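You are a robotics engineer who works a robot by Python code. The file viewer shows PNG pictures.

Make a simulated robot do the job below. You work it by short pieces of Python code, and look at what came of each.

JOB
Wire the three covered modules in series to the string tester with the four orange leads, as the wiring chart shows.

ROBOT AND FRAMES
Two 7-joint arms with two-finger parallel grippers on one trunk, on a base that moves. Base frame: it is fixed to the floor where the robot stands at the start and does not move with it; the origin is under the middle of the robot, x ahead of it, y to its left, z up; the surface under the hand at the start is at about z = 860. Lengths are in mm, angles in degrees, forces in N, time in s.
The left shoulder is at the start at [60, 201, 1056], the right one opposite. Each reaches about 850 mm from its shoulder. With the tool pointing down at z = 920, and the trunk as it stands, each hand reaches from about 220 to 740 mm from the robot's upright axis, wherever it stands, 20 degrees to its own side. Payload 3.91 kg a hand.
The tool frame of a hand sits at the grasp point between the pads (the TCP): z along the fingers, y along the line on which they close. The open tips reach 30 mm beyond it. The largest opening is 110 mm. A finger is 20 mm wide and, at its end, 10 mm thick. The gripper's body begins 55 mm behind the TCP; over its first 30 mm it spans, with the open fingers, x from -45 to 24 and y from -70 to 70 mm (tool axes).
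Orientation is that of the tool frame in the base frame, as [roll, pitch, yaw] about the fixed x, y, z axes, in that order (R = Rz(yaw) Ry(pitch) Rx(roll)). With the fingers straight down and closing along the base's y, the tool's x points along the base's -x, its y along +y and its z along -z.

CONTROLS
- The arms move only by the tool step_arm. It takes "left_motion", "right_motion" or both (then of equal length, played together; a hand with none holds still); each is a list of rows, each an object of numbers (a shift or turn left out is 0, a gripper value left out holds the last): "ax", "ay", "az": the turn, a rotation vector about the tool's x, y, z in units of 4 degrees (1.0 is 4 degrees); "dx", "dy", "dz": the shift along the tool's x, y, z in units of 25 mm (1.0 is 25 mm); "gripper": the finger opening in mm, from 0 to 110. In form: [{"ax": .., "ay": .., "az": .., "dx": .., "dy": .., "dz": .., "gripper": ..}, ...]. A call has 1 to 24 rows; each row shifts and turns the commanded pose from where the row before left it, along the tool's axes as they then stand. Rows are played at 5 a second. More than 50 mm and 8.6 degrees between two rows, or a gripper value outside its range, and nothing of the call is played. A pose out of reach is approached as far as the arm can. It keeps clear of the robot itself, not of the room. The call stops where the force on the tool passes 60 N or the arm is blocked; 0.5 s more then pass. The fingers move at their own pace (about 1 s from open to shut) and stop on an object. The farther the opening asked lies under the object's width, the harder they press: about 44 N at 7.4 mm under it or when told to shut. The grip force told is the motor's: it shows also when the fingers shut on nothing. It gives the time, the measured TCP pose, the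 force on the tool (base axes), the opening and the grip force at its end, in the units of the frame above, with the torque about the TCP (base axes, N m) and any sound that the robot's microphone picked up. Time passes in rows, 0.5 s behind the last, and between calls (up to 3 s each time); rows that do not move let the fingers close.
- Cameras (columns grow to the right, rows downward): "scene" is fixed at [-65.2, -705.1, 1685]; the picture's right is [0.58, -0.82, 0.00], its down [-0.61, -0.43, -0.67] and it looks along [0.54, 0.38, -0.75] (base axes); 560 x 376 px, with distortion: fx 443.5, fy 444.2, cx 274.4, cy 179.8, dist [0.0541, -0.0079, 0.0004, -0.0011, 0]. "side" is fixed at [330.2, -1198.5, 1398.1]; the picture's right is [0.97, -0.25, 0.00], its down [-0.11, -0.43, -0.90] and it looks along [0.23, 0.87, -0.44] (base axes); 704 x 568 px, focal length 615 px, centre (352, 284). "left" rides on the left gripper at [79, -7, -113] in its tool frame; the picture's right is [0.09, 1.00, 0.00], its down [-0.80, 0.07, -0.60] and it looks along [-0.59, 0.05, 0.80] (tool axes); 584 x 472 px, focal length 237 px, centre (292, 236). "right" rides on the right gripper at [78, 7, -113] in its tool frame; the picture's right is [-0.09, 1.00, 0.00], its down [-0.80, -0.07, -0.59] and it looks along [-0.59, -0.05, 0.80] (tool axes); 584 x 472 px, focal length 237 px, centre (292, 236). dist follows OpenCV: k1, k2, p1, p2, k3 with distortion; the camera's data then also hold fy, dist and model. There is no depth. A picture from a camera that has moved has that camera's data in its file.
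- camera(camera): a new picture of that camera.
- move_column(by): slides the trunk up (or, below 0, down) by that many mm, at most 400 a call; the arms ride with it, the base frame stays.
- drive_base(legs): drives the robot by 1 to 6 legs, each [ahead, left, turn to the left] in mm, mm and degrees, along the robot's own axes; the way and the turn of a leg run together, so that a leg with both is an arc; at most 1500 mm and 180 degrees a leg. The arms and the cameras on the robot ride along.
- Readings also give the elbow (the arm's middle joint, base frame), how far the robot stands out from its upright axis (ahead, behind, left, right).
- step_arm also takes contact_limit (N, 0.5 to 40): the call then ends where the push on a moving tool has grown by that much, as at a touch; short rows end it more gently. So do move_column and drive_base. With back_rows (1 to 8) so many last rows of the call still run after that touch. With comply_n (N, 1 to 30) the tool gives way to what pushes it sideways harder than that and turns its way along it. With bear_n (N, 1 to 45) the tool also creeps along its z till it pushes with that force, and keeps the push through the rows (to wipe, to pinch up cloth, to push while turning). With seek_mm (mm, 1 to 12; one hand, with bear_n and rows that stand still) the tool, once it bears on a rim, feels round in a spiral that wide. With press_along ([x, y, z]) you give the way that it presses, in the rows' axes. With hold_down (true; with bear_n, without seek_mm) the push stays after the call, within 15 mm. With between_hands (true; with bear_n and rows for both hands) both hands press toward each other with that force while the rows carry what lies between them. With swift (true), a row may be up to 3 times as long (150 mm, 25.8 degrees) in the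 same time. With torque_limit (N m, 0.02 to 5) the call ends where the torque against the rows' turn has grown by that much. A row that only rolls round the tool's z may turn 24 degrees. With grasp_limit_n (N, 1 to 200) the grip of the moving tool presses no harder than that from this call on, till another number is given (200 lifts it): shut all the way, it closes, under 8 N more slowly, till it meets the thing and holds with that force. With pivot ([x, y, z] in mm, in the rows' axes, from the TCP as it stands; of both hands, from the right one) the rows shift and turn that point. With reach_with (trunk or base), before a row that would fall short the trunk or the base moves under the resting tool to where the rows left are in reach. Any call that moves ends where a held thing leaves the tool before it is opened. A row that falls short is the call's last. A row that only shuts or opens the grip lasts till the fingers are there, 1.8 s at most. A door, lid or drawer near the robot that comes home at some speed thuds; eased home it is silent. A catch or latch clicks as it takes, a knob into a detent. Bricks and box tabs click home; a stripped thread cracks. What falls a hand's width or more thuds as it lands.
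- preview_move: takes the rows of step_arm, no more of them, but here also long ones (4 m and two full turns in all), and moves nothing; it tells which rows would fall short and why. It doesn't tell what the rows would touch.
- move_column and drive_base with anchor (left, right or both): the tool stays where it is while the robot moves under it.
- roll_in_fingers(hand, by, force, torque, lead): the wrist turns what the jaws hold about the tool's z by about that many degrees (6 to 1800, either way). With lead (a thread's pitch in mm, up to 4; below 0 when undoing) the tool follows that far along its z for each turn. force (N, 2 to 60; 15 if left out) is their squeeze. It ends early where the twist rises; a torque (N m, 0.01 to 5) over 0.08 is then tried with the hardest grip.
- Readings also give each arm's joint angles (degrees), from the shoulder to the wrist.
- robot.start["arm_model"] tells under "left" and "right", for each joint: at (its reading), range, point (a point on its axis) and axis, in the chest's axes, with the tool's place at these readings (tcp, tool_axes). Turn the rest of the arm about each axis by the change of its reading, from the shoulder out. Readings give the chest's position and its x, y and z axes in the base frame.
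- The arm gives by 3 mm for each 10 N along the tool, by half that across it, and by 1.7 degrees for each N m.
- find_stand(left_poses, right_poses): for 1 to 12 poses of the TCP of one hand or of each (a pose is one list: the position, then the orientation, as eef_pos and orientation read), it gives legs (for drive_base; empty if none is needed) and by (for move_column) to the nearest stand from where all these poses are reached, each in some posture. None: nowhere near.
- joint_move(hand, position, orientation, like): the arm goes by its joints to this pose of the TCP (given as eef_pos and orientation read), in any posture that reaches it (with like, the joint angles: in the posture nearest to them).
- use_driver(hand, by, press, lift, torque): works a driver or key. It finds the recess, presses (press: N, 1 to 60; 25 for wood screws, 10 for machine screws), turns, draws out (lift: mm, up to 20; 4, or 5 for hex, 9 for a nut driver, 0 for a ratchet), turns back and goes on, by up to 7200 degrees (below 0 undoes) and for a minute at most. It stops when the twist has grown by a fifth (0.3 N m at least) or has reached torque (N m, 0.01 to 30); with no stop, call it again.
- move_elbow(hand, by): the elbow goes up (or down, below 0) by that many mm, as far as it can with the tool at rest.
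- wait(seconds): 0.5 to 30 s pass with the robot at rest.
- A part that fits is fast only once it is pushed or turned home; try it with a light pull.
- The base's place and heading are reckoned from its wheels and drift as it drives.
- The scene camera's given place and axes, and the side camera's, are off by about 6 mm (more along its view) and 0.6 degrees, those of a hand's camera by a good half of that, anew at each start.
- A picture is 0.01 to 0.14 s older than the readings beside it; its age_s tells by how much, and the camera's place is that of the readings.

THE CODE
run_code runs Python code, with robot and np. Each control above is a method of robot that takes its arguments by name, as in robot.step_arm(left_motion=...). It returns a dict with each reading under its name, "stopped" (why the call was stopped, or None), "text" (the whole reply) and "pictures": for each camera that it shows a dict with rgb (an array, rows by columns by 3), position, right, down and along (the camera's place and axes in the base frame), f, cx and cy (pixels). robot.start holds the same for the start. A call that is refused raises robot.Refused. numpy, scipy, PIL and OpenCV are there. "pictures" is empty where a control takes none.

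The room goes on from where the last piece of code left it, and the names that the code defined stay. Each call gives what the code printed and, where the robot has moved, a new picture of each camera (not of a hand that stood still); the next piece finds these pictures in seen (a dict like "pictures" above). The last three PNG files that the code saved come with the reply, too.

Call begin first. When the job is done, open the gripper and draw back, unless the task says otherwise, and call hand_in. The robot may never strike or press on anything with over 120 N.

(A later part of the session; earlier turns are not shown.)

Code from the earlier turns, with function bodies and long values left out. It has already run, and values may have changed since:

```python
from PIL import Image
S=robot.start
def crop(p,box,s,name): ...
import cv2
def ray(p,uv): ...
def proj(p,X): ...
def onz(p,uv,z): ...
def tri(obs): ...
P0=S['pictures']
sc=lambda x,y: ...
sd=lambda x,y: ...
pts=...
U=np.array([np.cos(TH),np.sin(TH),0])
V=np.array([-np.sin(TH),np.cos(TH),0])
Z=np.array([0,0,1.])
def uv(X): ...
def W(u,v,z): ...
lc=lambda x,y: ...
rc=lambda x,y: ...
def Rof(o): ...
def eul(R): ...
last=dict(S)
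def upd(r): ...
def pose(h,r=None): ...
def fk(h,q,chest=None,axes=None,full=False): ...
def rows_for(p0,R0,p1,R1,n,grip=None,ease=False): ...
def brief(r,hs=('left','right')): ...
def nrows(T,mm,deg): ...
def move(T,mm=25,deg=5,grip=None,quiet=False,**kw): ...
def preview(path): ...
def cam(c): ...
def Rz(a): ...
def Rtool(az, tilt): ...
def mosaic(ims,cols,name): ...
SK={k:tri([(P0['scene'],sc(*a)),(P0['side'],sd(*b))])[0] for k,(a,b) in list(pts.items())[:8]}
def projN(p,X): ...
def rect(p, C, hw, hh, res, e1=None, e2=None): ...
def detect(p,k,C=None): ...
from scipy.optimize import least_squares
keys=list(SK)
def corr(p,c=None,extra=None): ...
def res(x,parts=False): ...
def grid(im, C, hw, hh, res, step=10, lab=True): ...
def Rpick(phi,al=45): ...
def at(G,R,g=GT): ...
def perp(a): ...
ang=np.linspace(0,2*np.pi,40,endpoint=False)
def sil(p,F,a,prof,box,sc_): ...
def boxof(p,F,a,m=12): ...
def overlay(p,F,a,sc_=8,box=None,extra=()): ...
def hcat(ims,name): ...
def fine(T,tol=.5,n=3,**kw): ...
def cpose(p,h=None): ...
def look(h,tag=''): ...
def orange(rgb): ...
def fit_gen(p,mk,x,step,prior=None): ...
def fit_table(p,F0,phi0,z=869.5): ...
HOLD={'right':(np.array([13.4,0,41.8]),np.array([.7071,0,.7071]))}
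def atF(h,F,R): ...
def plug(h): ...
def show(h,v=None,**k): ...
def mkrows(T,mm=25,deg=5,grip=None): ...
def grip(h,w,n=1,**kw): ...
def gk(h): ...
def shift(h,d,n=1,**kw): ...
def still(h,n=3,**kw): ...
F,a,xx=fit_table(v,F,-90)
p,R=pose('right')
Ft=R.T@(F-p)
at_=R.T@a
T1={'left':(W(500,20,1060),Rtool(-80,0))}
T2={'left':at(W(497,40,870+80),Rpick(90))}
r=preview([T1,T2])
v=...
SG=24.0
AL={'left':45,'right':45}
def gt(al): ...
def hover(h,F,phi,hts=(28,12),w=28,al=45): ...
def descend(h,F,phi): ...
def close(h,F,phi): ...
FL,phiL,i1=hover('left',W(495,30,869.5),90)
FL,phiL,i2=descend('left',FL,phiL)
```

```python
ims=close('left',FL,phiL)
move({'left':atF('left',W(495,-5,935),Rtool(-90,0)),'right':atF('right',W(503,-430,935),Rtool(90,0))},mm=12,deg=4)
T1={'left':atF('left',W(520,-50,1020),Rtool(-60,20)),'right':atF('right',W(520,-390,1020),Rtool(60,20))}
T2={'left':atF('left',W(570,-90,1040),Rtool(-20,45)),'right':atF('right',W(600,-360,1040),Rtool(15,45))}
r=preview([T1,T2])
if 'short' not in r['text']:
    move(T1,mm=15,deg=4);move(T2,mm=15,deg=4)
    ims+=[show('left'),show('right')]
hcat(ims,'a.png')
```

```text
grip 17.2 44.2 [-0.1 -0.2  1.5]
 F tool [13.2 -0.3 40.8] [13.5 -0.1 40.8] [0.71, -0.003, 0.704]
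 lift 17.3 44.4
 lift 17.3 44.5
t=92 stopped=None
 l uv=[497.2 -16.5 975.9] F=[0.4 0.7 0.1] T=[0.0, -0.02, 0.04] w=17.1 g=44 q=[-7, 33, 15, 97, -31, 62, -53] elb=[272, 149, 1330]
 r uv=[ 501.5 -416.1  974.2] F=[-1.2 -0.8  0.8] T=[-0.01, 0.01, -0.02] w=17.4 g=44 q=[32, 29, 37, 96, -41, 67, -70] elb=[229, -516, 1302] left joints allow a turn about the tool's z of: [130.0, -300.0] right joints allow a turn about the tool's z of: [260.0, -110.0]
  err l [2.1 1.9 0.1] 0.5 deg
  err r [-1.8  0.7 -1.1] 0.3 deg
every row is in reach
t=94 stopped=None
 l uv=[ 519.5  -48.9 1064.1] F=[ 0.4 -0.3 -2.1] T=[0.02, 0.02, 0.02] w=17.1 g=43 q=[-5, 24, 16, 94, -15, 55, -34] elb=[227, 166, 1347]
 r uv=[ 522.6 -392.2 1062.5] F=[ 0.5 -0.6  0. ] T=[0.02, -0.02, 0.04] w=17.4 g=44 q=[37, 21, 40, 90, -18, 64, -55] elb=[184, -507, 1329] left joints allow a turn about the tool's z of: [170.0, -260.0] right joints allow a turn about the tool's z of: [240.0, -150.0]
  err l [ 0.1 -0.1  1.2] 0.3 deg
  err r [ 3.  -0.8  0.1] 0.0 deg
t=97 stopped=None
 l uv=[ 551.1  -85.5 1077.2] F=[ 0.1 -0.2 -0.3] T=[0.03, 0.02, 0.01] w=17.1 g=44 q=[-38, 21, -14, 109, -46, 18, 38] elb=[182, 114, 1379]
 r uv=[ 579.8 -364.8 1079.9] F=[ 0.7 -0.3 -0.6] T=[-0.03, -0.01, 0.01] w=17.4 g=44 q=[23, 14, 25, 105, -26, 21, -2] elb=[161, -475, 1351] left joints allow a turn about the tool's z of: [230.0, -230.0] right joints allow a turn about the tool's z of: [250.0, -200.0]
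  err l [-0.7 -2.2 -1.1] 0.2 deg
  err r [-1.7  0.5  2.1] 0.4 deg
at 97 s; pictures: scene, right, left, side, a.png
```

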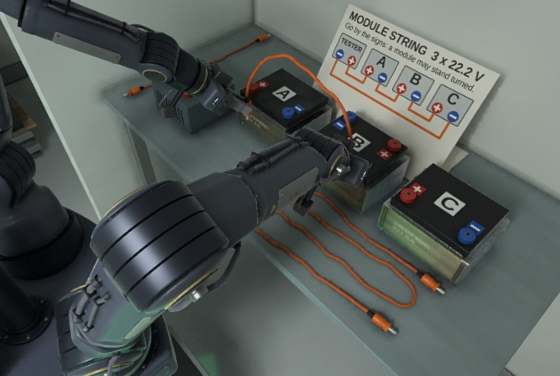

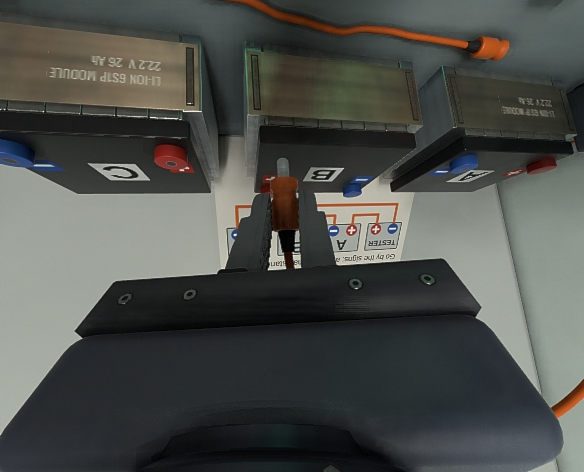

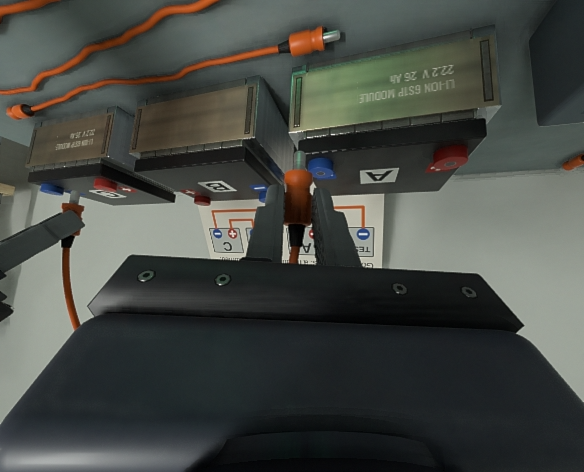

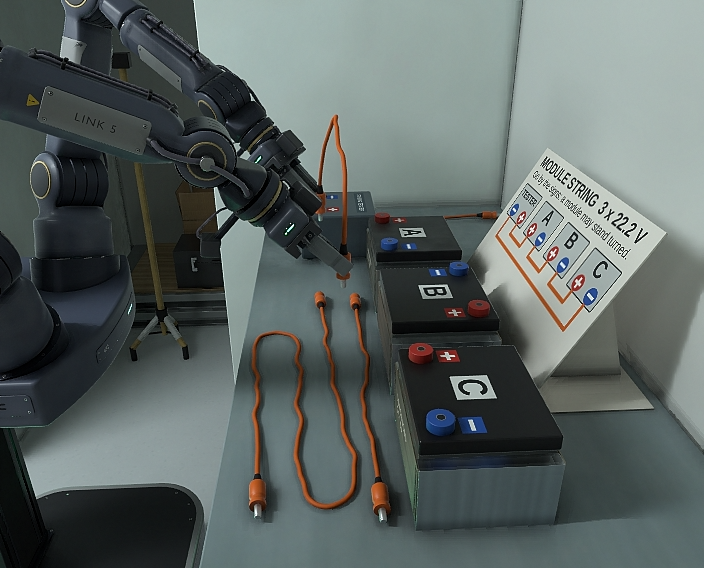

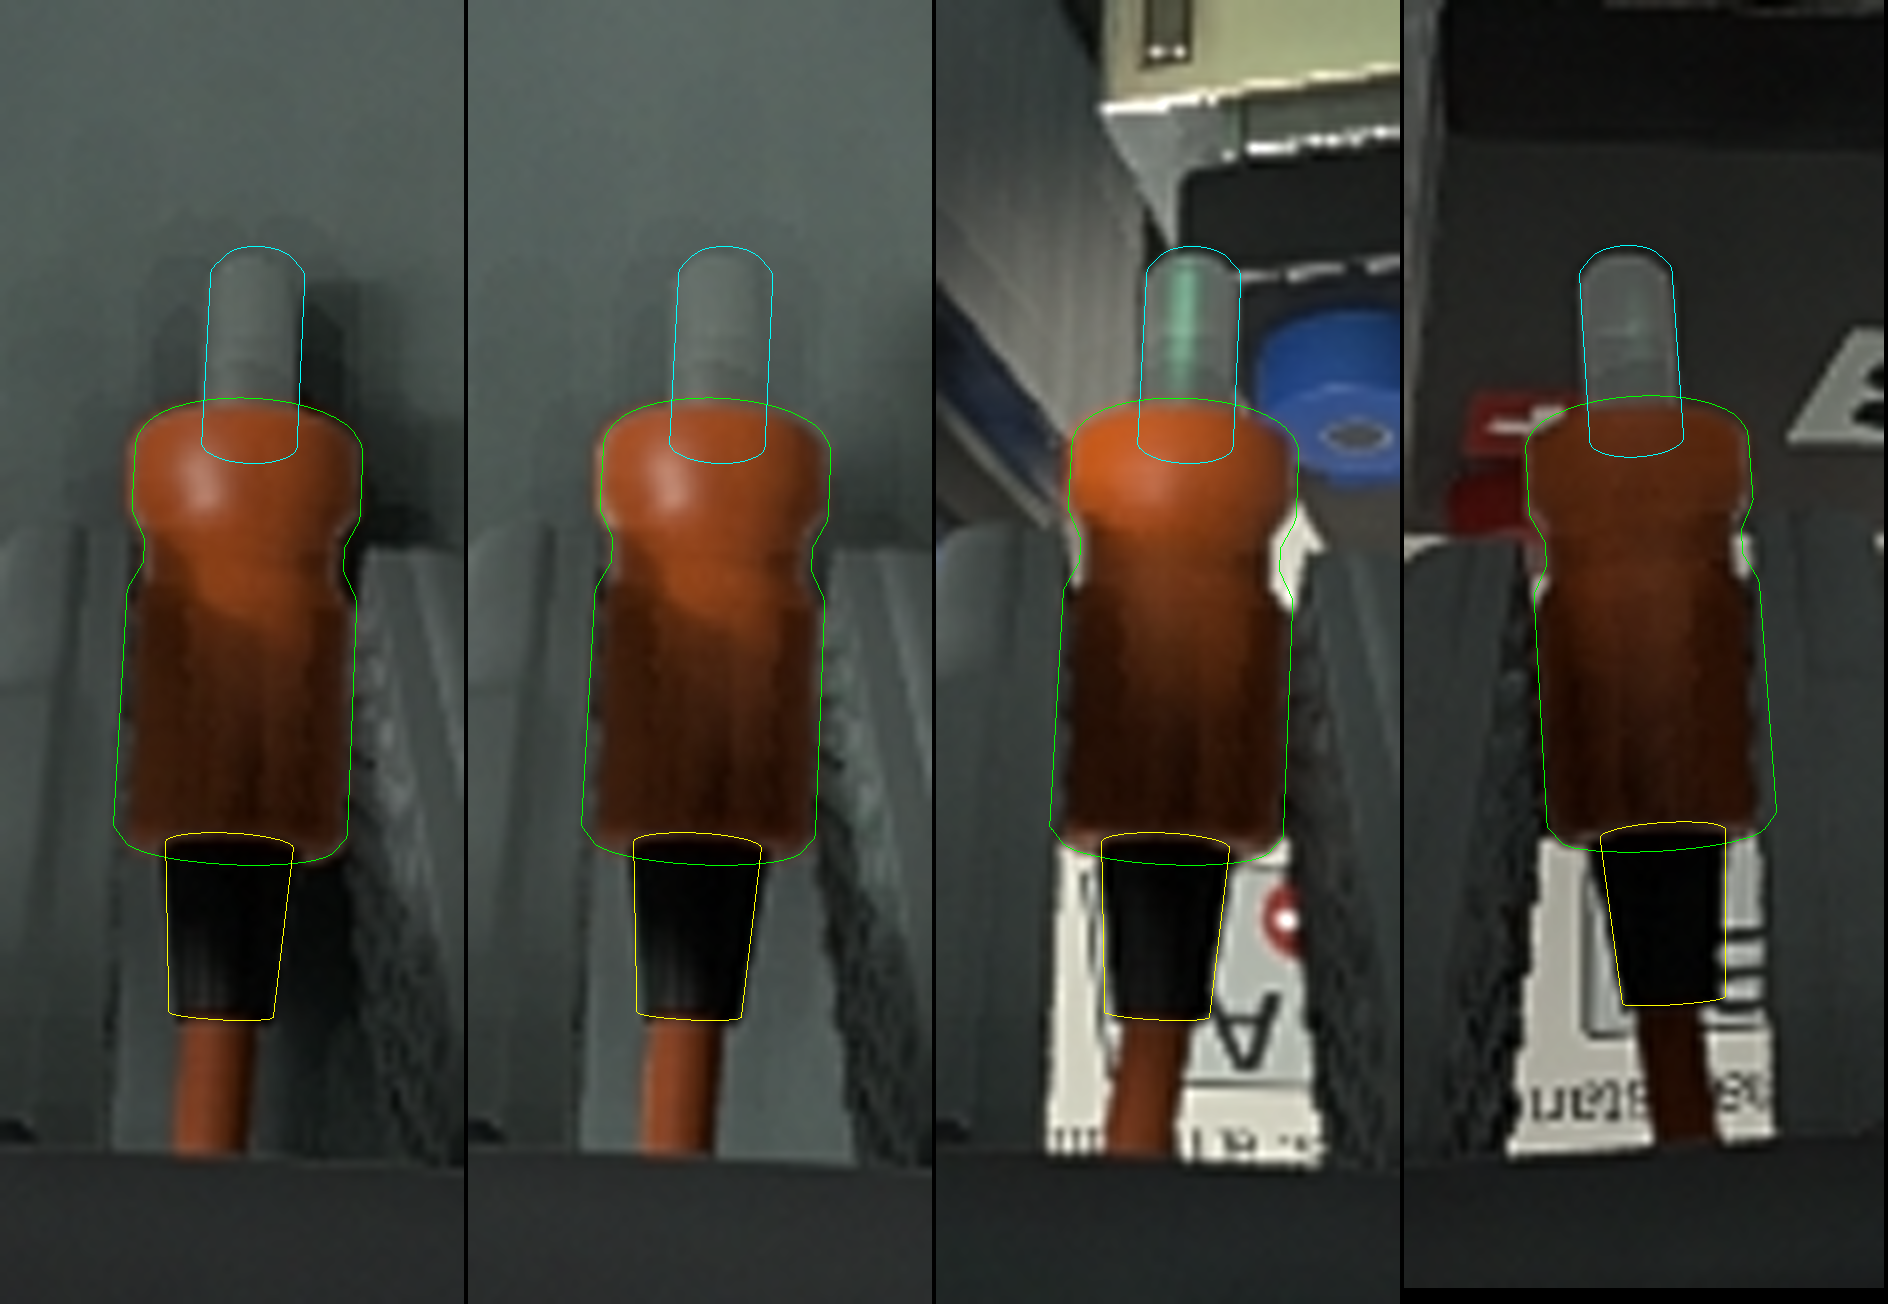

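```python
def Rins(h,az):
    a=HOLD[h][1];return Rtool(az,np.degrees(np.arctan2(a[0],a[2])))
AZ={'left':-15,'right':10}
T1={'left':atF('left',SK['A-']+50*Z,Rins('left',-15)),'right':atF('right',SK['B+']+50*Z,Rins('right',10))}
T2={'left':atF('left',SK['A-']+28*Z,Rins('left',-15)),'right':atF('right',SK['B+']+28*Z,Rins('right',10))}
T3={'left':atF('left',SK['A-']-5*Z,Rins('left',-15)),'right':atF('right',SK['B+']-5*Z,Rins('right',10))}
r=preview([T1,T3])
def sockov(h,k,v=None,hp=None,sc_=8):
    v=v or look(h);F,a=plug(hp or h);C=SK[k]
    q=projN(v,np.array([F-50*a,F+16*a,C-10*Z]));r=v['f']*22/np.linalg.norm(F-v['position'])
    H,Wd=v['rgb'].shape[:2]
    box=(int(max(0,q[:,0].min()-r)),int(max(0,q[:,1].min()-r/2)),int(min(Wd,q[:,0].max()+r)),int(min(H,q[:,1].max()+r/2)))
    im=overlay(v,F,a,sc_,box)
    for rr in(5,15):
        c=(projN(v,C+rr*(np.cos(ang)[:,None]*U+np.sin(ang)[:,None]*V))-box[:2]+.5)*sc_-.5
        cv2.polylines(im,[np.round(c).astype(np.int32)],True,(255,0,255),1)
    return im
if 'short' not in r['text']:
    move(T1,mm=15,deg=4);move(T2,mm=8)
    vl=look('left');vr=look('right')
    hcat([sockov('left','A-',vl),sockov('right','B+',vr),sockov('left','B+',vl,'right'),sockov('right','A-',vr,'left')],'a.png')
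```

```text
every row is in reach
t=100 stopped=None
 l uv=[ 670.6  -94.8 1074.4] F=[ 0.5 -0.2  0.1] T=[0.02, 0.04, 0.01] w=17.1 g=44 q=[-27, 37, -8, 84, -37, 24, 29] elb=[272, 74, 1342]
 r uv=[ 771.5 -348.3 1074.3] F=[ 0.5 -0.6  0.4] T=[-0.01, 0.01, 0.01] w=17.4 g=45 q=[7, 44, 18, 61, -37, 35, 6] elb=[323, -439, 1273] left joints allow a turn about the tool's z of: [220.0, -210.0] right joints allow a turn about the tool's z of: [210.0, -190.0]
  err l [-0.2  0.5 -0.3] 0.2 deg
  err r [ 0.7  0.2 -0.1] 0.3 deg
t=102 stopped=None
 l uv=[ 669.8  -94.5 1051.9] F=[-0.2 -0.5 -0.2] T=[0.01, -0.02, -0.02] w=17.1 g=44 q=[-28, 39, -10, 86, -38, 20, 31] elb=[277, 69, 1335]
 r uv=[ 770.4 -349.2 1051.9] F=[ 0.3  0.2 -0.3] T=[0.0, -0.01, 0.01] w=17.4 g=44 q=[8, 45, 17, 63, -38, 32, 6] elb=[327, -443, 1269] left joints allow a turn about the tool's z of: [220.0, -220.0] right joints allow a turn about the tool's z of: [220.0, -190.0]
  err l [-1.   0.7 -0.8] 0.2 deg
  err r [-0.3 -0.7 -0.5] 0.3 deg
Traceback (most recent call last):
  File "code25", line 22, in <module>
    hcat([sockov('left','A-',vl),sockov('right','B+',vr),sockov('left','B+',vl,'right'),sockov('right','A-',vr,'left')],'a.png')
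                                                                                        ~~~~~~^^^^^^^^^^^^^^^^^^^^^^^^
  File "code25", line 14, in sockov
    im=overlay(v,F,a,sc_,box)
  File "code13", line 20, in overlay
    im=cv2.resize(p['rgb'][y0:y1,x0:x1],None,fx=sc_,fy=sc_,interpolation=cv2.INTER_CUBIC)
cv2.error: OpenCV(4.12.0) /io/opencv/modules/imgproc/src/resize.cpp:4208: error: (-215:Assertion failed) !ssize.empty() in function 'resize'
at 102 s; pictures: scene, right, left, side
```

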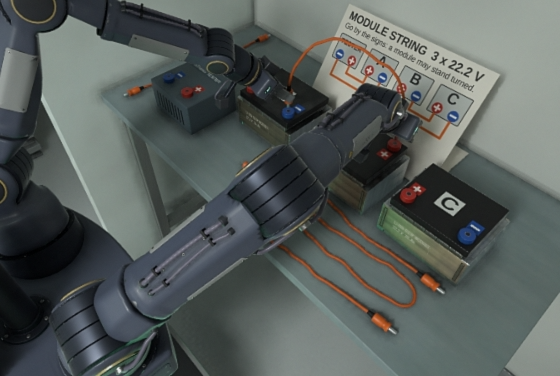

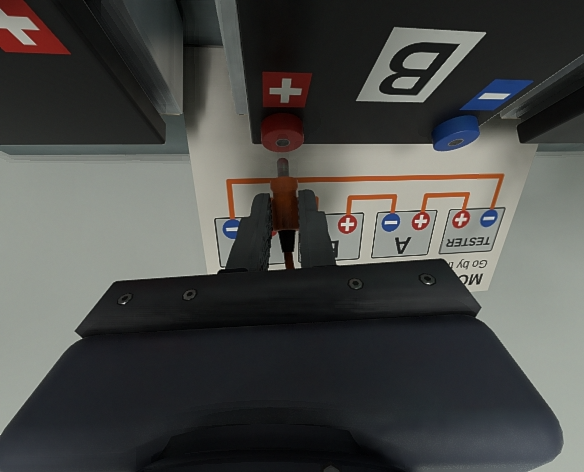

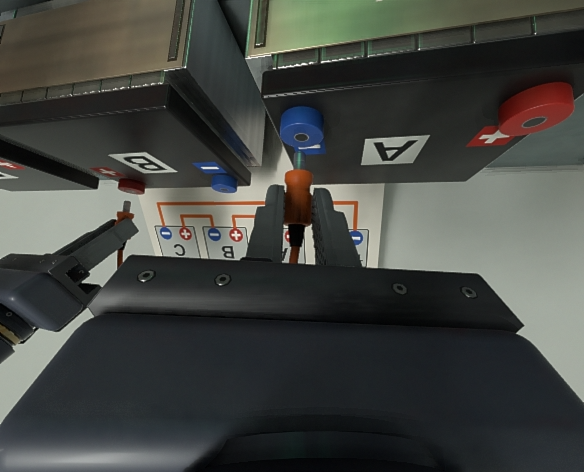

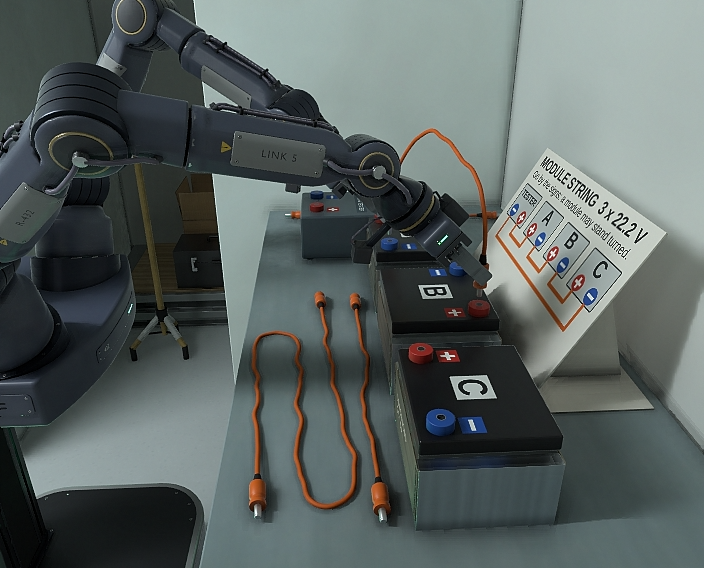

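```python
def calfix(name,conv,idx):
    p=dict(P0[name]);o=[(k,np.array(conv(*pts[k][idx]))) for k in keys]
    ims=[]
    o2=[]
    for k,u in o:
        d=detect(p,k,onz(p,u,SK[k][2]))
        o2.append((k,d['uv'] if d and d['score']>.3 else u))
    def rs(c): 
        q=corr(p,c);return np.r_[np.concatenate([(proj(q,SK[k])-u)/.3 for k,u in o2]),c/np.array([10,10,12,1,1,1])]
    s=least_squares(rs,np.zeros(6),loss='soft_l1');print(name,s.x,s.fun[:16]*.3);return s.x
FX={'side':calfix('side',sd,1),'scene':calfix('scene',sc,0)}
def fixed(name): return corr(dict(cam(name)),FX[name])
vs=fixed('side')
hcat([sockov('left','A-',vl),sockov('right','B+',vr),sockov('left','B+',vl,'right',12),sockov('right','B+',vs,'right',14)],'a.png')
for h,k,v in(('left','A-',vl),('right','B+',vr)):
    d=detect(v,k);print(k,'seen-map',uv(d['X']-SK[k]),d['score'],'tip-map',uv(plug(h)[0]+16*plug(h)[1]-SK[k]),np.round(uv(plug(h)[1]),3).tolist())
```

```text
side [ 6.  -1.2  8.9  0.2  0.   0.4] [-0.4  0.1  0.  -0.   0.5 -0.4 -0.   0.1  0.   0.  -0.   0.1  0.   0.2 -0.  -0.2]
scene [ 8.6 -5.7 10.4  0.  -0.3 -0.6] [-0.2 -0.3 -0.2  0.1  0.2  0.2  0.1  0.1  0.4 -0.   0.1  0.  -0.1 -0.  -0.1 -0.1]
A- seen-map [-0.3  1.2  0. ] 0.7105228304862976 tip-map [-1.3  1.1 11.4] [-0.001, -0.003, -1.0]
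B+ seen-map [ 0.2 -0.   0. ] 0.7519196271896362 tip-map [-0.  -0.9 12.1] [0.001, -0.004, -1.0]
at 102 s; pictures: none, as the robot has not moved
```

View /workdir/runs/start0/a.png

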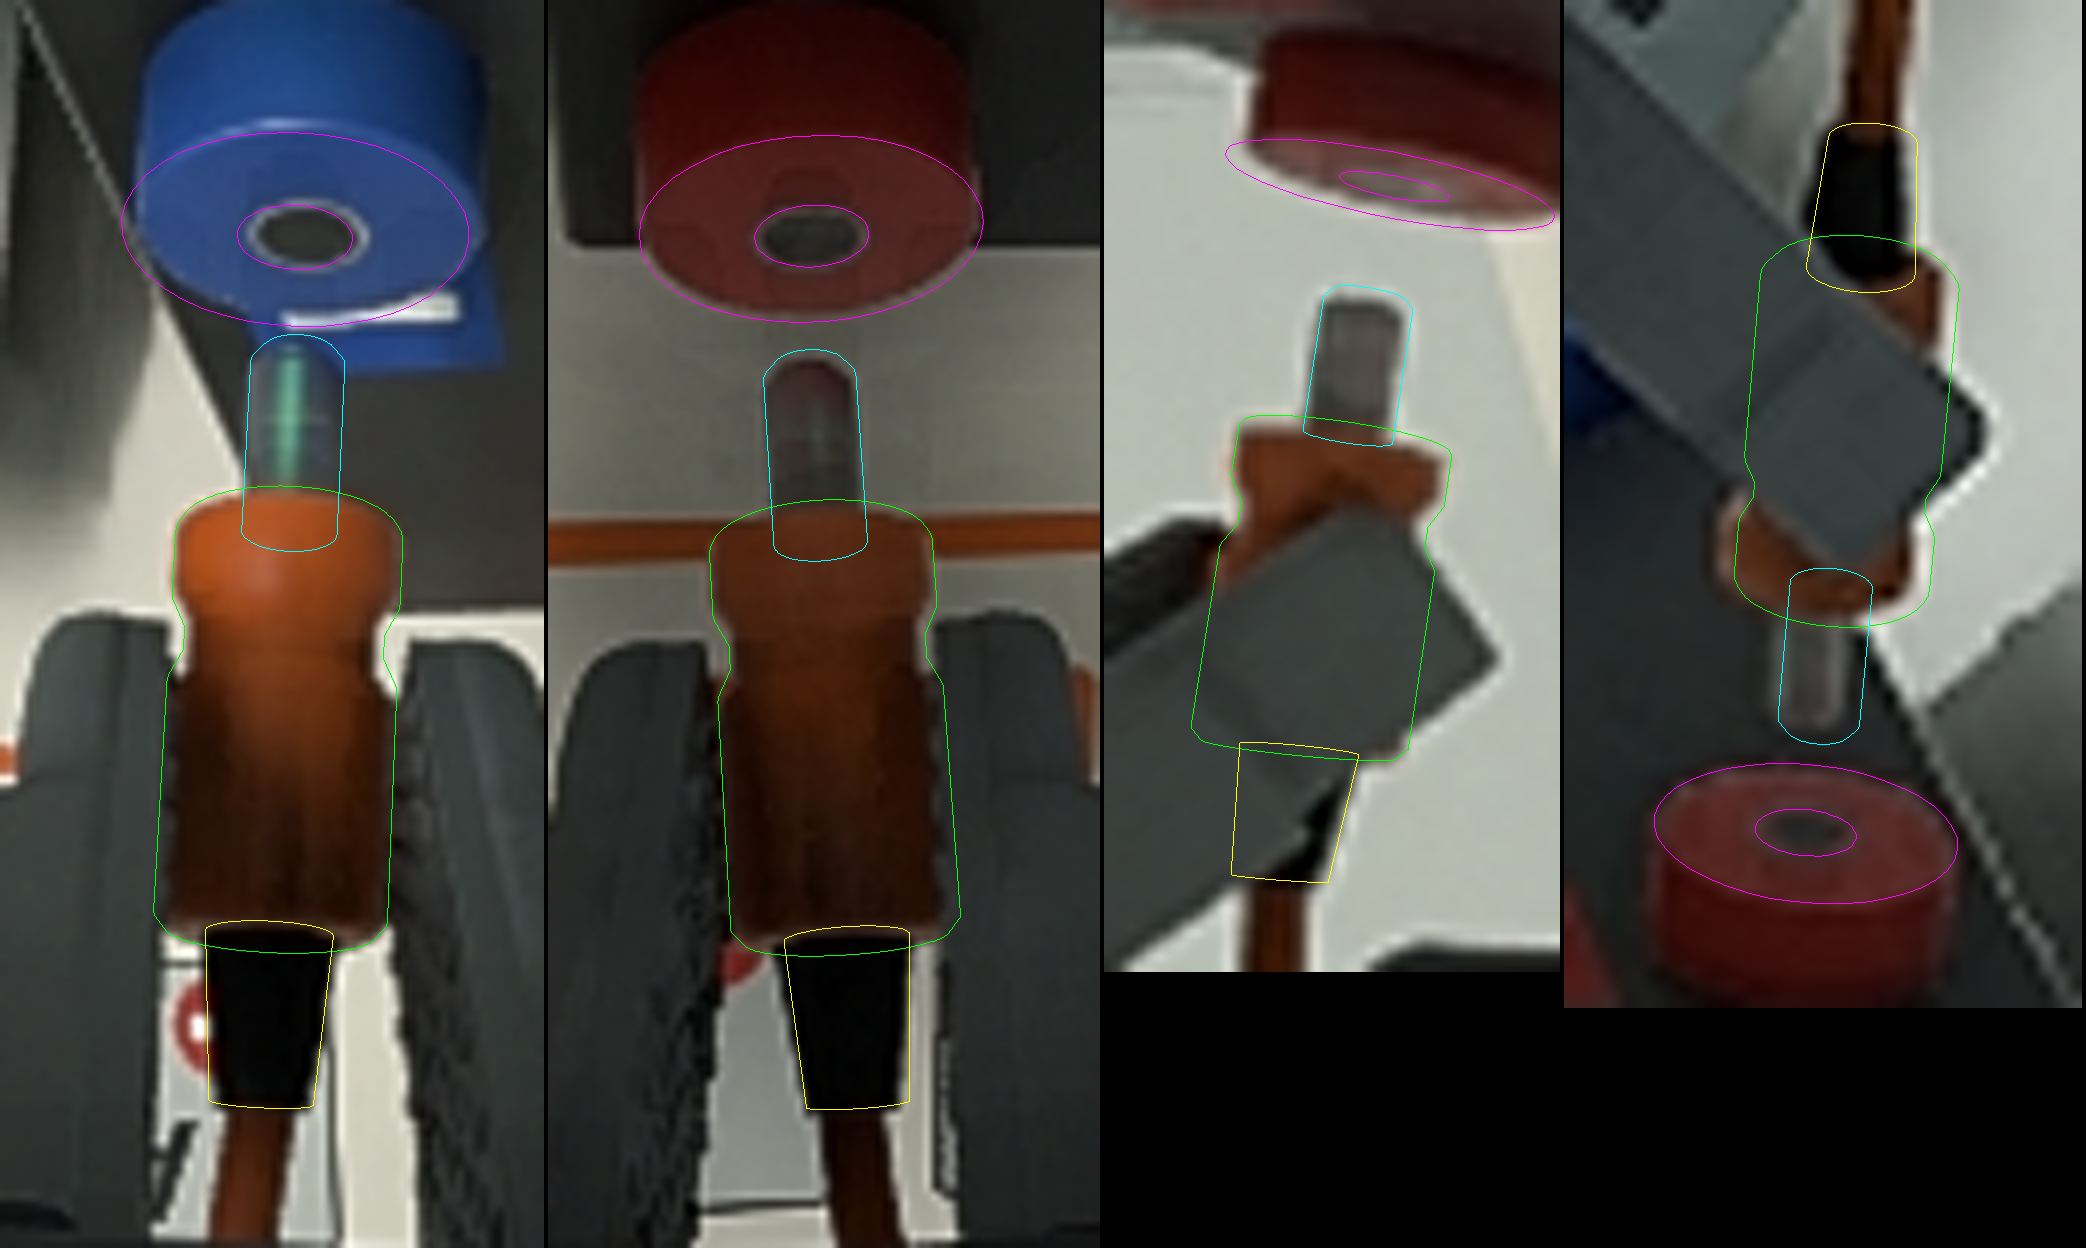

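```python
def depth(h,k):
    F,a=plug(h);return uv(F-SK[k])
shift('right',1.2*U+0.8*V)
r=shift('right',-10*Z,n=5,contact_limit=5);print(r['stopped'],depth('right','B+'),uv(r['right_force']))
for i in range(8):
    shift('right',-1.2*Z);r=still('right',2);f=uv(r['right_force']);print(i,depth('right','B+'),f,r['right_ft_torque'],[l for l in r['text'].split('\n') if 'sound' in l or 'click' in l])
    if f[2]>9 or np.hypot(*f[:2])>5: break
vl=look('left');vr=look('right');vs=fixed('side')
hcat([sockov('right','B+',vr),sockov('left','B+',vl,'right',12),sockov('right','B+',vs,'right',14)],'b.png')
```

```text
None [ 1.1 -0.9 16.7] [0.7 0.7 0.1]
0 [ 0.8  1.  16. ] [-0.1 -0.5  0.3] [-0.02, 0.03, -0.02] []
1 [ 0.8  1.1 15.9] [ 0.8  0.1 -0.1] [0.04, 0.02, 0.02] []
2 [ 0.7 -0.1 15.1] [-0.7 -0.5 -0.3] [0.0, 0.02, 0.01] []
3 [ 1.5  0.5 14. ] [ 0.9 -0.2 -0.6] [-0.07, -0.02, -0.02] []
4 [-0.   1.4 13.5] [ 0.9 -0.5  0. ] [0.01, -0.01, -0.02] []
5 [ 0.2  1.2 13. ] [ 0.8 -1.9 -0.2] [-0.08, -0.1, -0.02] []
6 [1.9 1.7 9.4] [ 2.7 -1.1  0.3] [-0.07, -0.13, -0.01] []
7 [ 1.8  0.  10.8] [ 3.1 -0.9  1.2] [-0.09, -0.15, -0.02] []
at 112 s; pictures: scene, right, side, b.png
```

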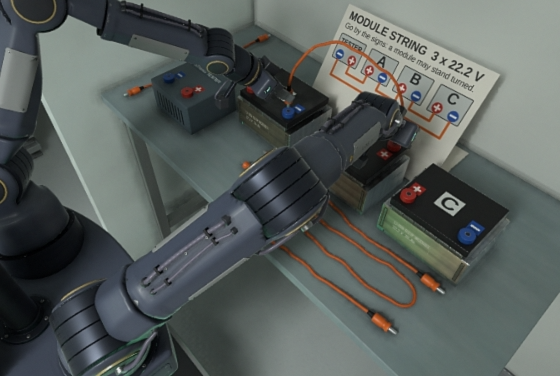

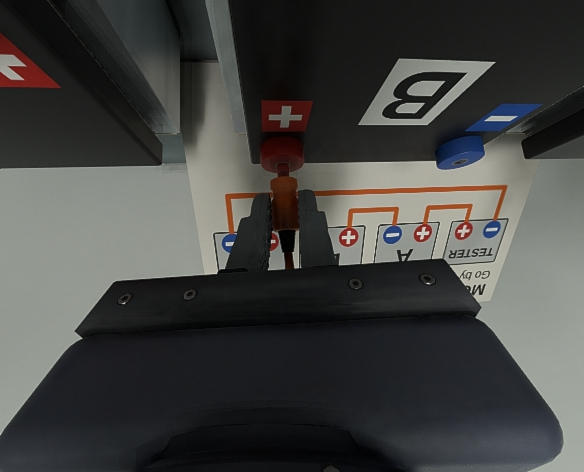

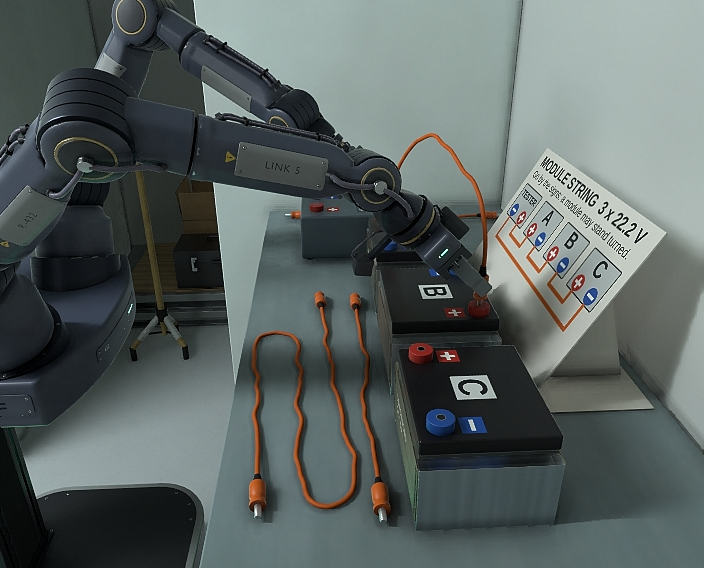

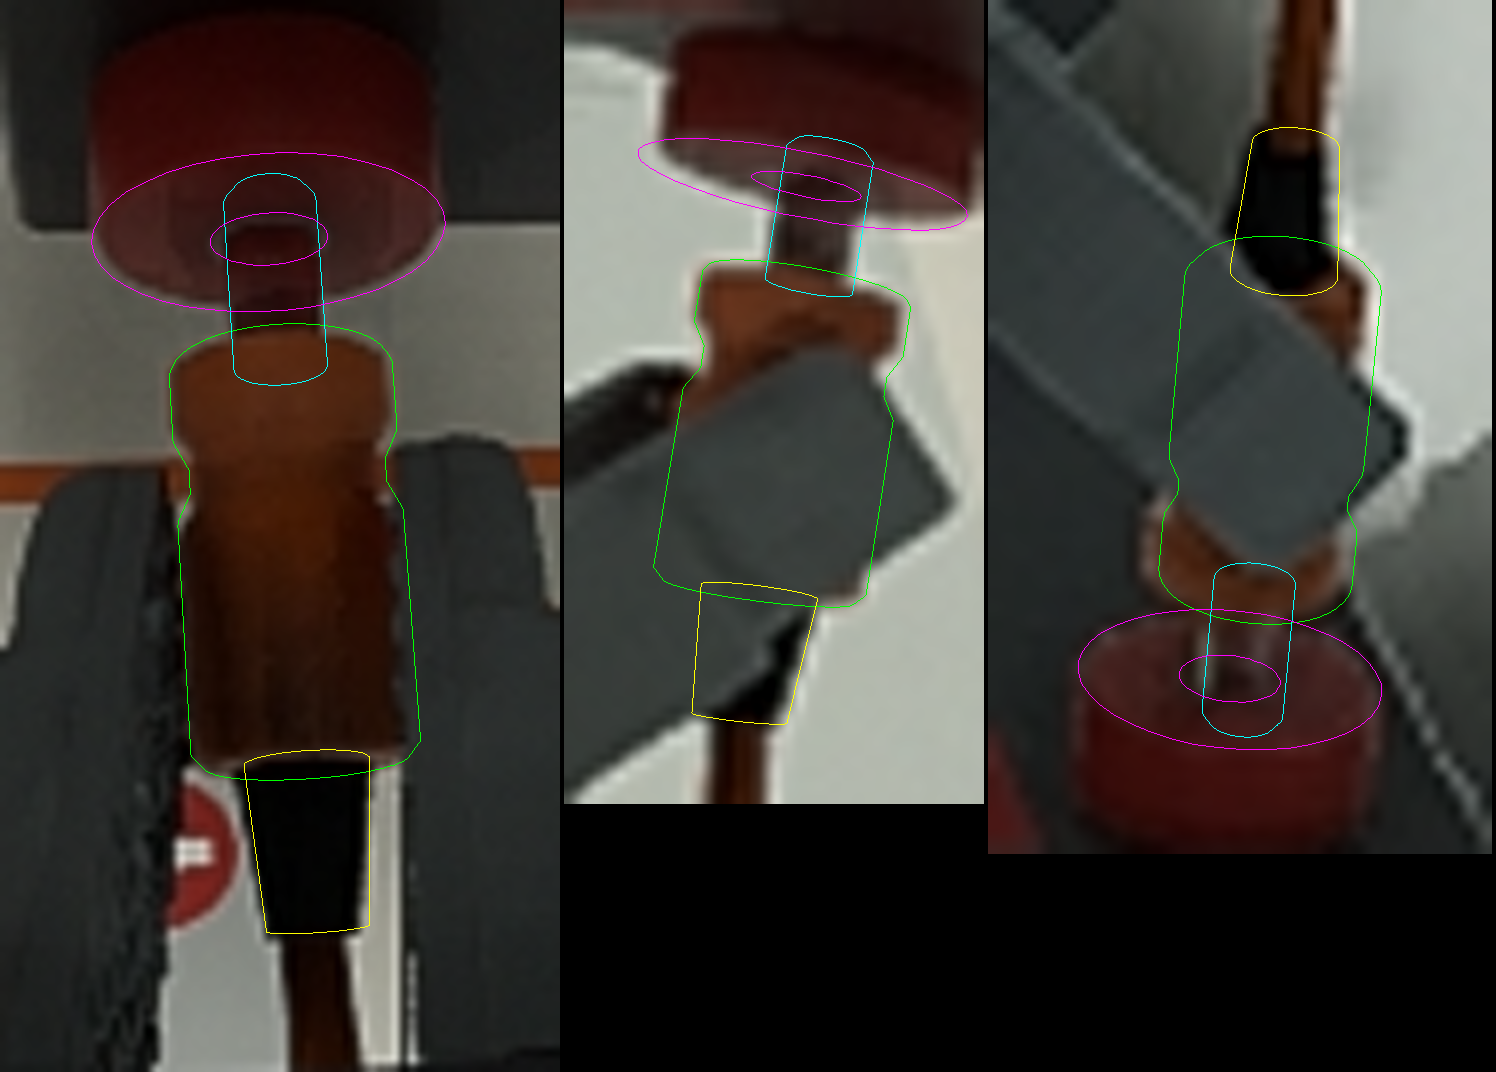

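```python
def extra(r): return [l for l in r['text'].split('\n') if not any(l.startswith(k) for k in('t:','left','right','trunk','robot x','stands','chest'))]
def push(h,k,n=14,dz=1.2,fmax=22,f=None):
    f=np.array(last[h+'_force']) if f is None else f
    for i in range(n):
        lat=np.clip(0.15*f*[1,1,0],-.8,.8)
        R=pose(h)[1];e=R.T@(lat-dz*Z)/25
        r=upd(robot.step_arm(**{h+'_motion':[dict(dx=float(e[0]),dy=float(e[1]),dz=float(e[2]),**gk(h))]+[gk(h)]*3}))
        f=np.array(r[h+'_force']);print(i,depth(h,k),uv(f),r[h+'_ft_torque'],r[h+'_gripper_width'],extra(r))
        if f[2]>fmax or np.hypot(*f[:2])>10 or r['stopped']: break
push('right','B+',fmax=20)
vl=look('left');vr=look('right');vs=fixed('side')
hcat([sockov('right','B+',vr),sockov('left','B+',vl,'right',12),sockov('right','B+',vs,'right',14)],'b.png')
```

```text
0 [2.2 1.  9.2] [-0.3 -1.8  4.8] [-0.06, -0.03, -0.01] 17.4 []
1 [ 2.1 -0.1  9.4] [-0.1 -0.7  4.3] [-0.04, -0.13, 0.0] 17.4 []
2 [ 2.  -0.   9.2] [ 0.1 -1.1  4.3] [-0.04, -0.18, -0.01] 17.4 []
3 [ 1.  -0.3  8. ] [-0.6 -0.2  6.6] [-0.06, -0.13, 0.02] 17.4 []
4 [1.1 0.4 5.6] [ 1.  -0.2  4.6] [-0.05, -0.13, -0.01] 17.4 []
5 [ 0.5 -0.5  4.1] [-0.1 -0.3  5.1] [-0.05, -0.11, -0.01] 17.4 []
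6 [ 0.6 -0.5  3.9] [-0.9  0.2  6.1] [-0.01, -0.11, -0.04] 17.4 []
7 [1.4 0.8 5.1] [-0.7 -1.3  7.8] [-0.08, -0.13, -0.03] 17.4 []
8 [1.3 0.8 4.8] [-0.5 -1.3  9.2] [-0.02, -0.12, -0.02] 17.4 []
9 [ 2.5 -0.4  3.1] [-0.9 -1.6 10.3] [-0.02, -0.19, -0.01] 17.4 []
10 [ 2.4 -0.4  2.8] [-0.9 -1.  11.9] [-0.04, -0.2, -0.03] 17.4 []
11 [ 1.5 -1.   4.4] [ 0.1 -0.4 13.6] [-0.02, -0.25, 0.04] 17.4 []
12 [ 1.5 -0.9  4.1] [-0.  -0.3 14.5] [-0.04, -0.27, -0.01] 17.4 []
13 [ 0.8 -0.4  2. ] [-0.4  1.3 15.5] [-0.02, -0.29, 0.0] 17.4 []
at 124 s; pictures: scene, right, side, b.png
```

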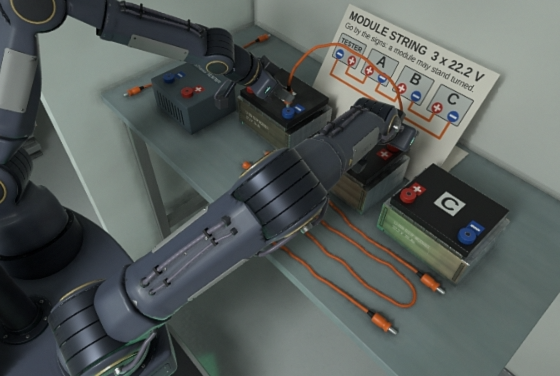

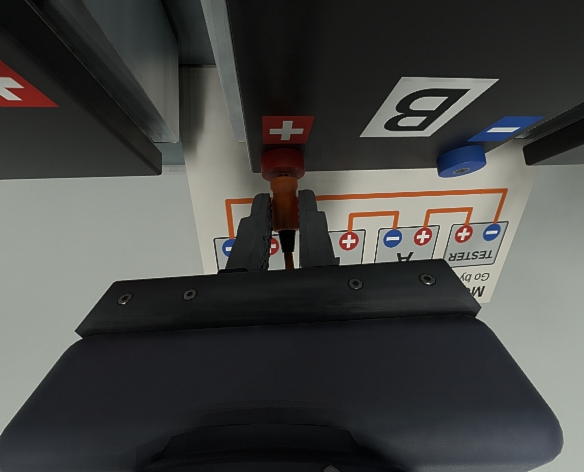

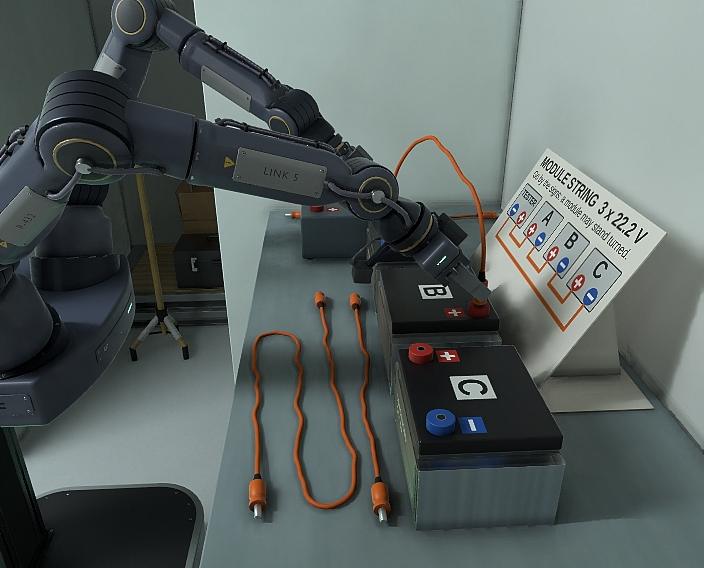

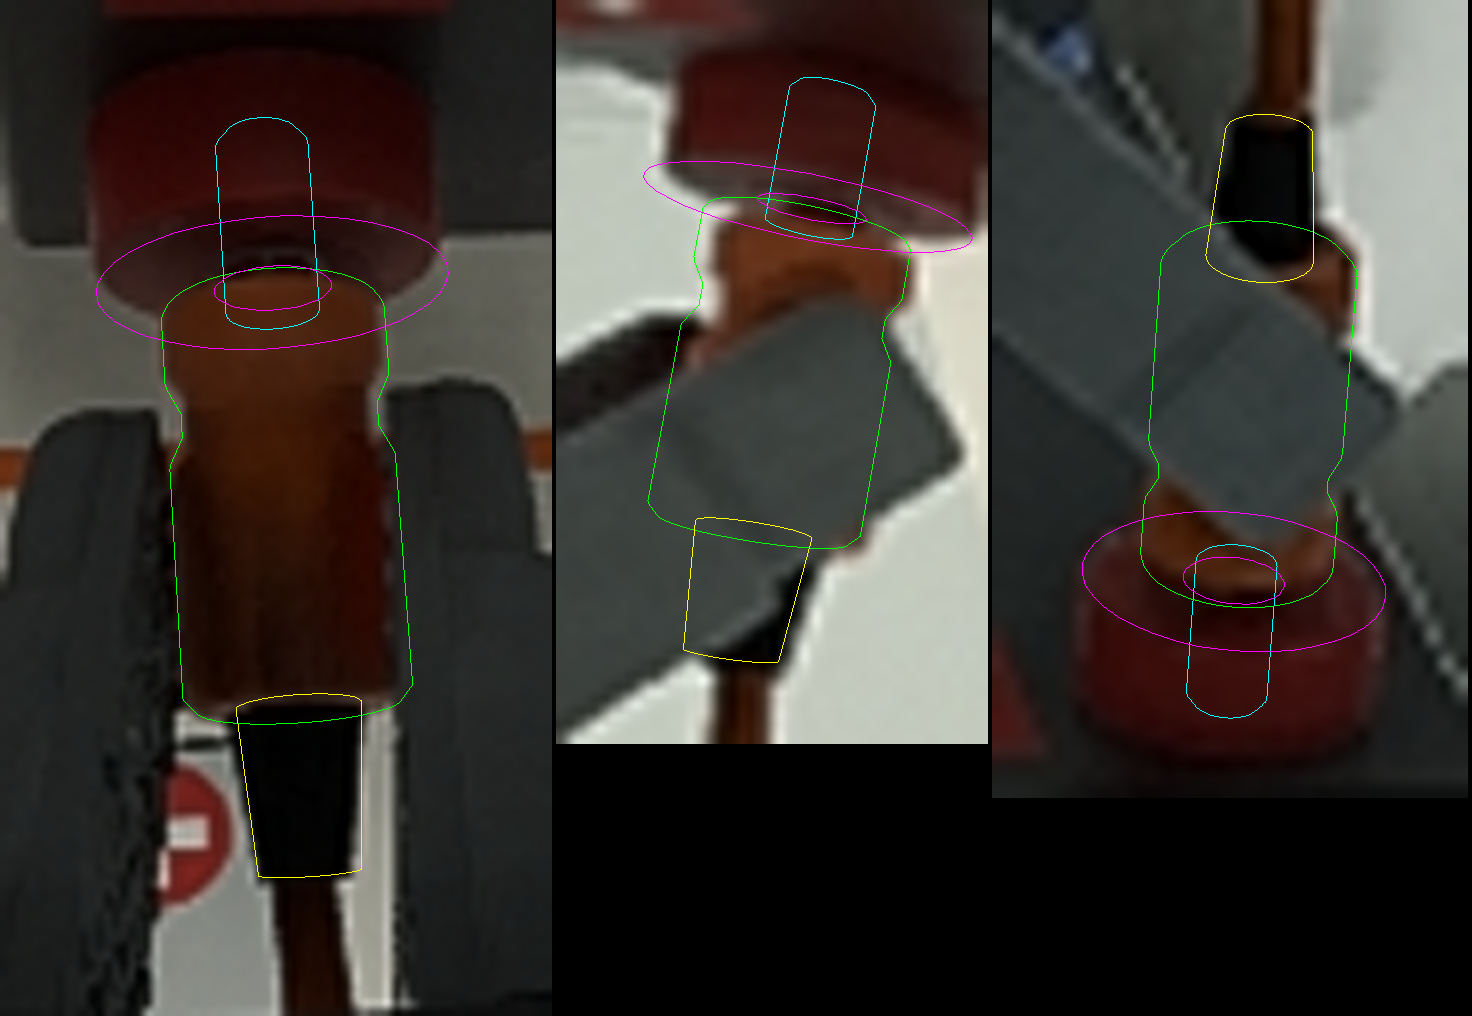

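```python
def push(h,k,n=14,dz=1.2,fmax=22,f=None):
    f=np.array(last[h+'_force']) if f is None else f
    for i in range(n):
        lat=np.clip(0.15*f*[1,1,0],-.8,.8)
        R=pose(h)[1];e=R.T@(lat-dz*Z)/25
        r=upd(robot.step_arm(**{h+'_motion':[dict(dx=float(e[0]),dy=float(e[1]),dz=float(e[2]),**gk(h))]+[gk(h)]*3}))
        f=np.array(r[h+'_force']);print(i,depth(h,k),uv(f),r[h+'_ft_torque'],r[h+'_gripper_width'],extra(r),[k_ for k_ in r if k_ not in S and 'joints allow' not in k_])
        if f[2]>fmax or np.hypot(*f[:2])>10 or r['stopped'] or 'click' in r['text']: break
    return r
r=push('right','B+',fmax=29,dz=1.5,n=12)
vl=look('left');vr=look('right');vs=fixed('side')
hcat([sockov('right','B+',vr),sockov('left','B+',vl,'right',12),sockov('right','B+',vs,'right',14)],'b.png')
print(r['text'])
```

```text
0 [ 0.7 -0.4  1.7] [-0.5 -0.2 17.5] [-0.04, -0.29, 0.0] 17.4 [] ['left_mean force', 'right_mean force']
1 [ 1.  -0.2 -1.5] [ 0.3 -0.5 12.9] [-0.02, -0.27, 0.04] 17.4 ['heard: snap'] ['left_mean force', 'right_mean force', 'heard']
2 [ 1.  -0.1 -1.4] [ 0.3 -0.4 15. ] [-0.01, -0.26, -0.02] 17.4 [] ['left_mean force', 'right_mean force']
3 [ 0.9 -0.1 -1.4] [-1.   0.5 17.6] [-0.02, -0.28, 0.03] 17.4 [] ['left_mean force', 'right_mean force']
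4 [ 0.9 -0.1 -1.4] [-1.3 -0.2 20.7] [-0.08, -0.26, 0.01] 17.4 [] ['left_mean force', 'right_mean force']
5 [ 0.9 -0.1 -1.4] [-0.9 -1.1 22.8] [-0.01, -0.27, -0.01] 17.4 [] ['left_mean force', 'right_mean force']
6 [ 1.  -0.1 -1.5] [-1.  -1.  24.4] [-0.06, -0.27, 0.02] 17.4 [] ['left_mean force', 'right_mean force']
7 [ 0.9 -0.1 -1.5] [ 0.   0.3 26.7] [-0.05, -0.27, 0.01] 17.4 [] ['left_mean force', 'right_mean force']
8 [ 0.4 -0.  -1.9] [-1.8 -0.4 29.5] [-0.06, -0.31, 0.03] 17.4 [] ['left_mean force', 'right_mean force']
t: 132.5
left_eef_pos: [634.5, -228.1, 1052.4]
left_orientation: [-179.6, 45.3, 153.5]
left_force: [-0.5, -0.5, 1.0]
left_mean force: [-0.14, 0.08, -0.14]
left_ft_torque: [0.0, 0.0, -0.01]
left_gripper_width: 17.1
left_gripper_force: 43.9
left_joint angles: [-27.6, 39.1, -9.9, 85.7, -38.2, 20.1, 31.0]
left_elbow: [286.6, 11.1, 1337.8]
right_eef_pos: [683.3, -497.6, 1021.9]
right_orientation: [179.9, 46.7, 178.1]
right_force: [-1.8, 0.0, 29.5]
right_mean force: [-1.36, -0.45, 28.21]
right_ft_torque: [-0.06, -0.31, 0.03]
right_gripper_width: 17.4
right_gripper_force: 44.0
right_joint angles: [8.4, 47.2, 14.8, 65.9, -38.7, 25.1, 8.0]
right_elbow: [238.0, -501.9, 1259.3]
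right joints allow a turn about the tool's z of: [220.0, -190.0]
trunk travel left (down, up): [-500.0, 90.0]
robot x, y, heading: [3.8, -132.5, -11.8]
stands out: [772.0, 287.0, 296.0, 386.0]
chest position: [2.4, -134.5, 1058.5]
chest axes: [[0.9795, -0.2017, -0.0001], [0.2017, 0.9795, -0.0001], [0.0001, 0.0001, 1.0]]
at 133 s; pictures: scene, right, side, b.png
```

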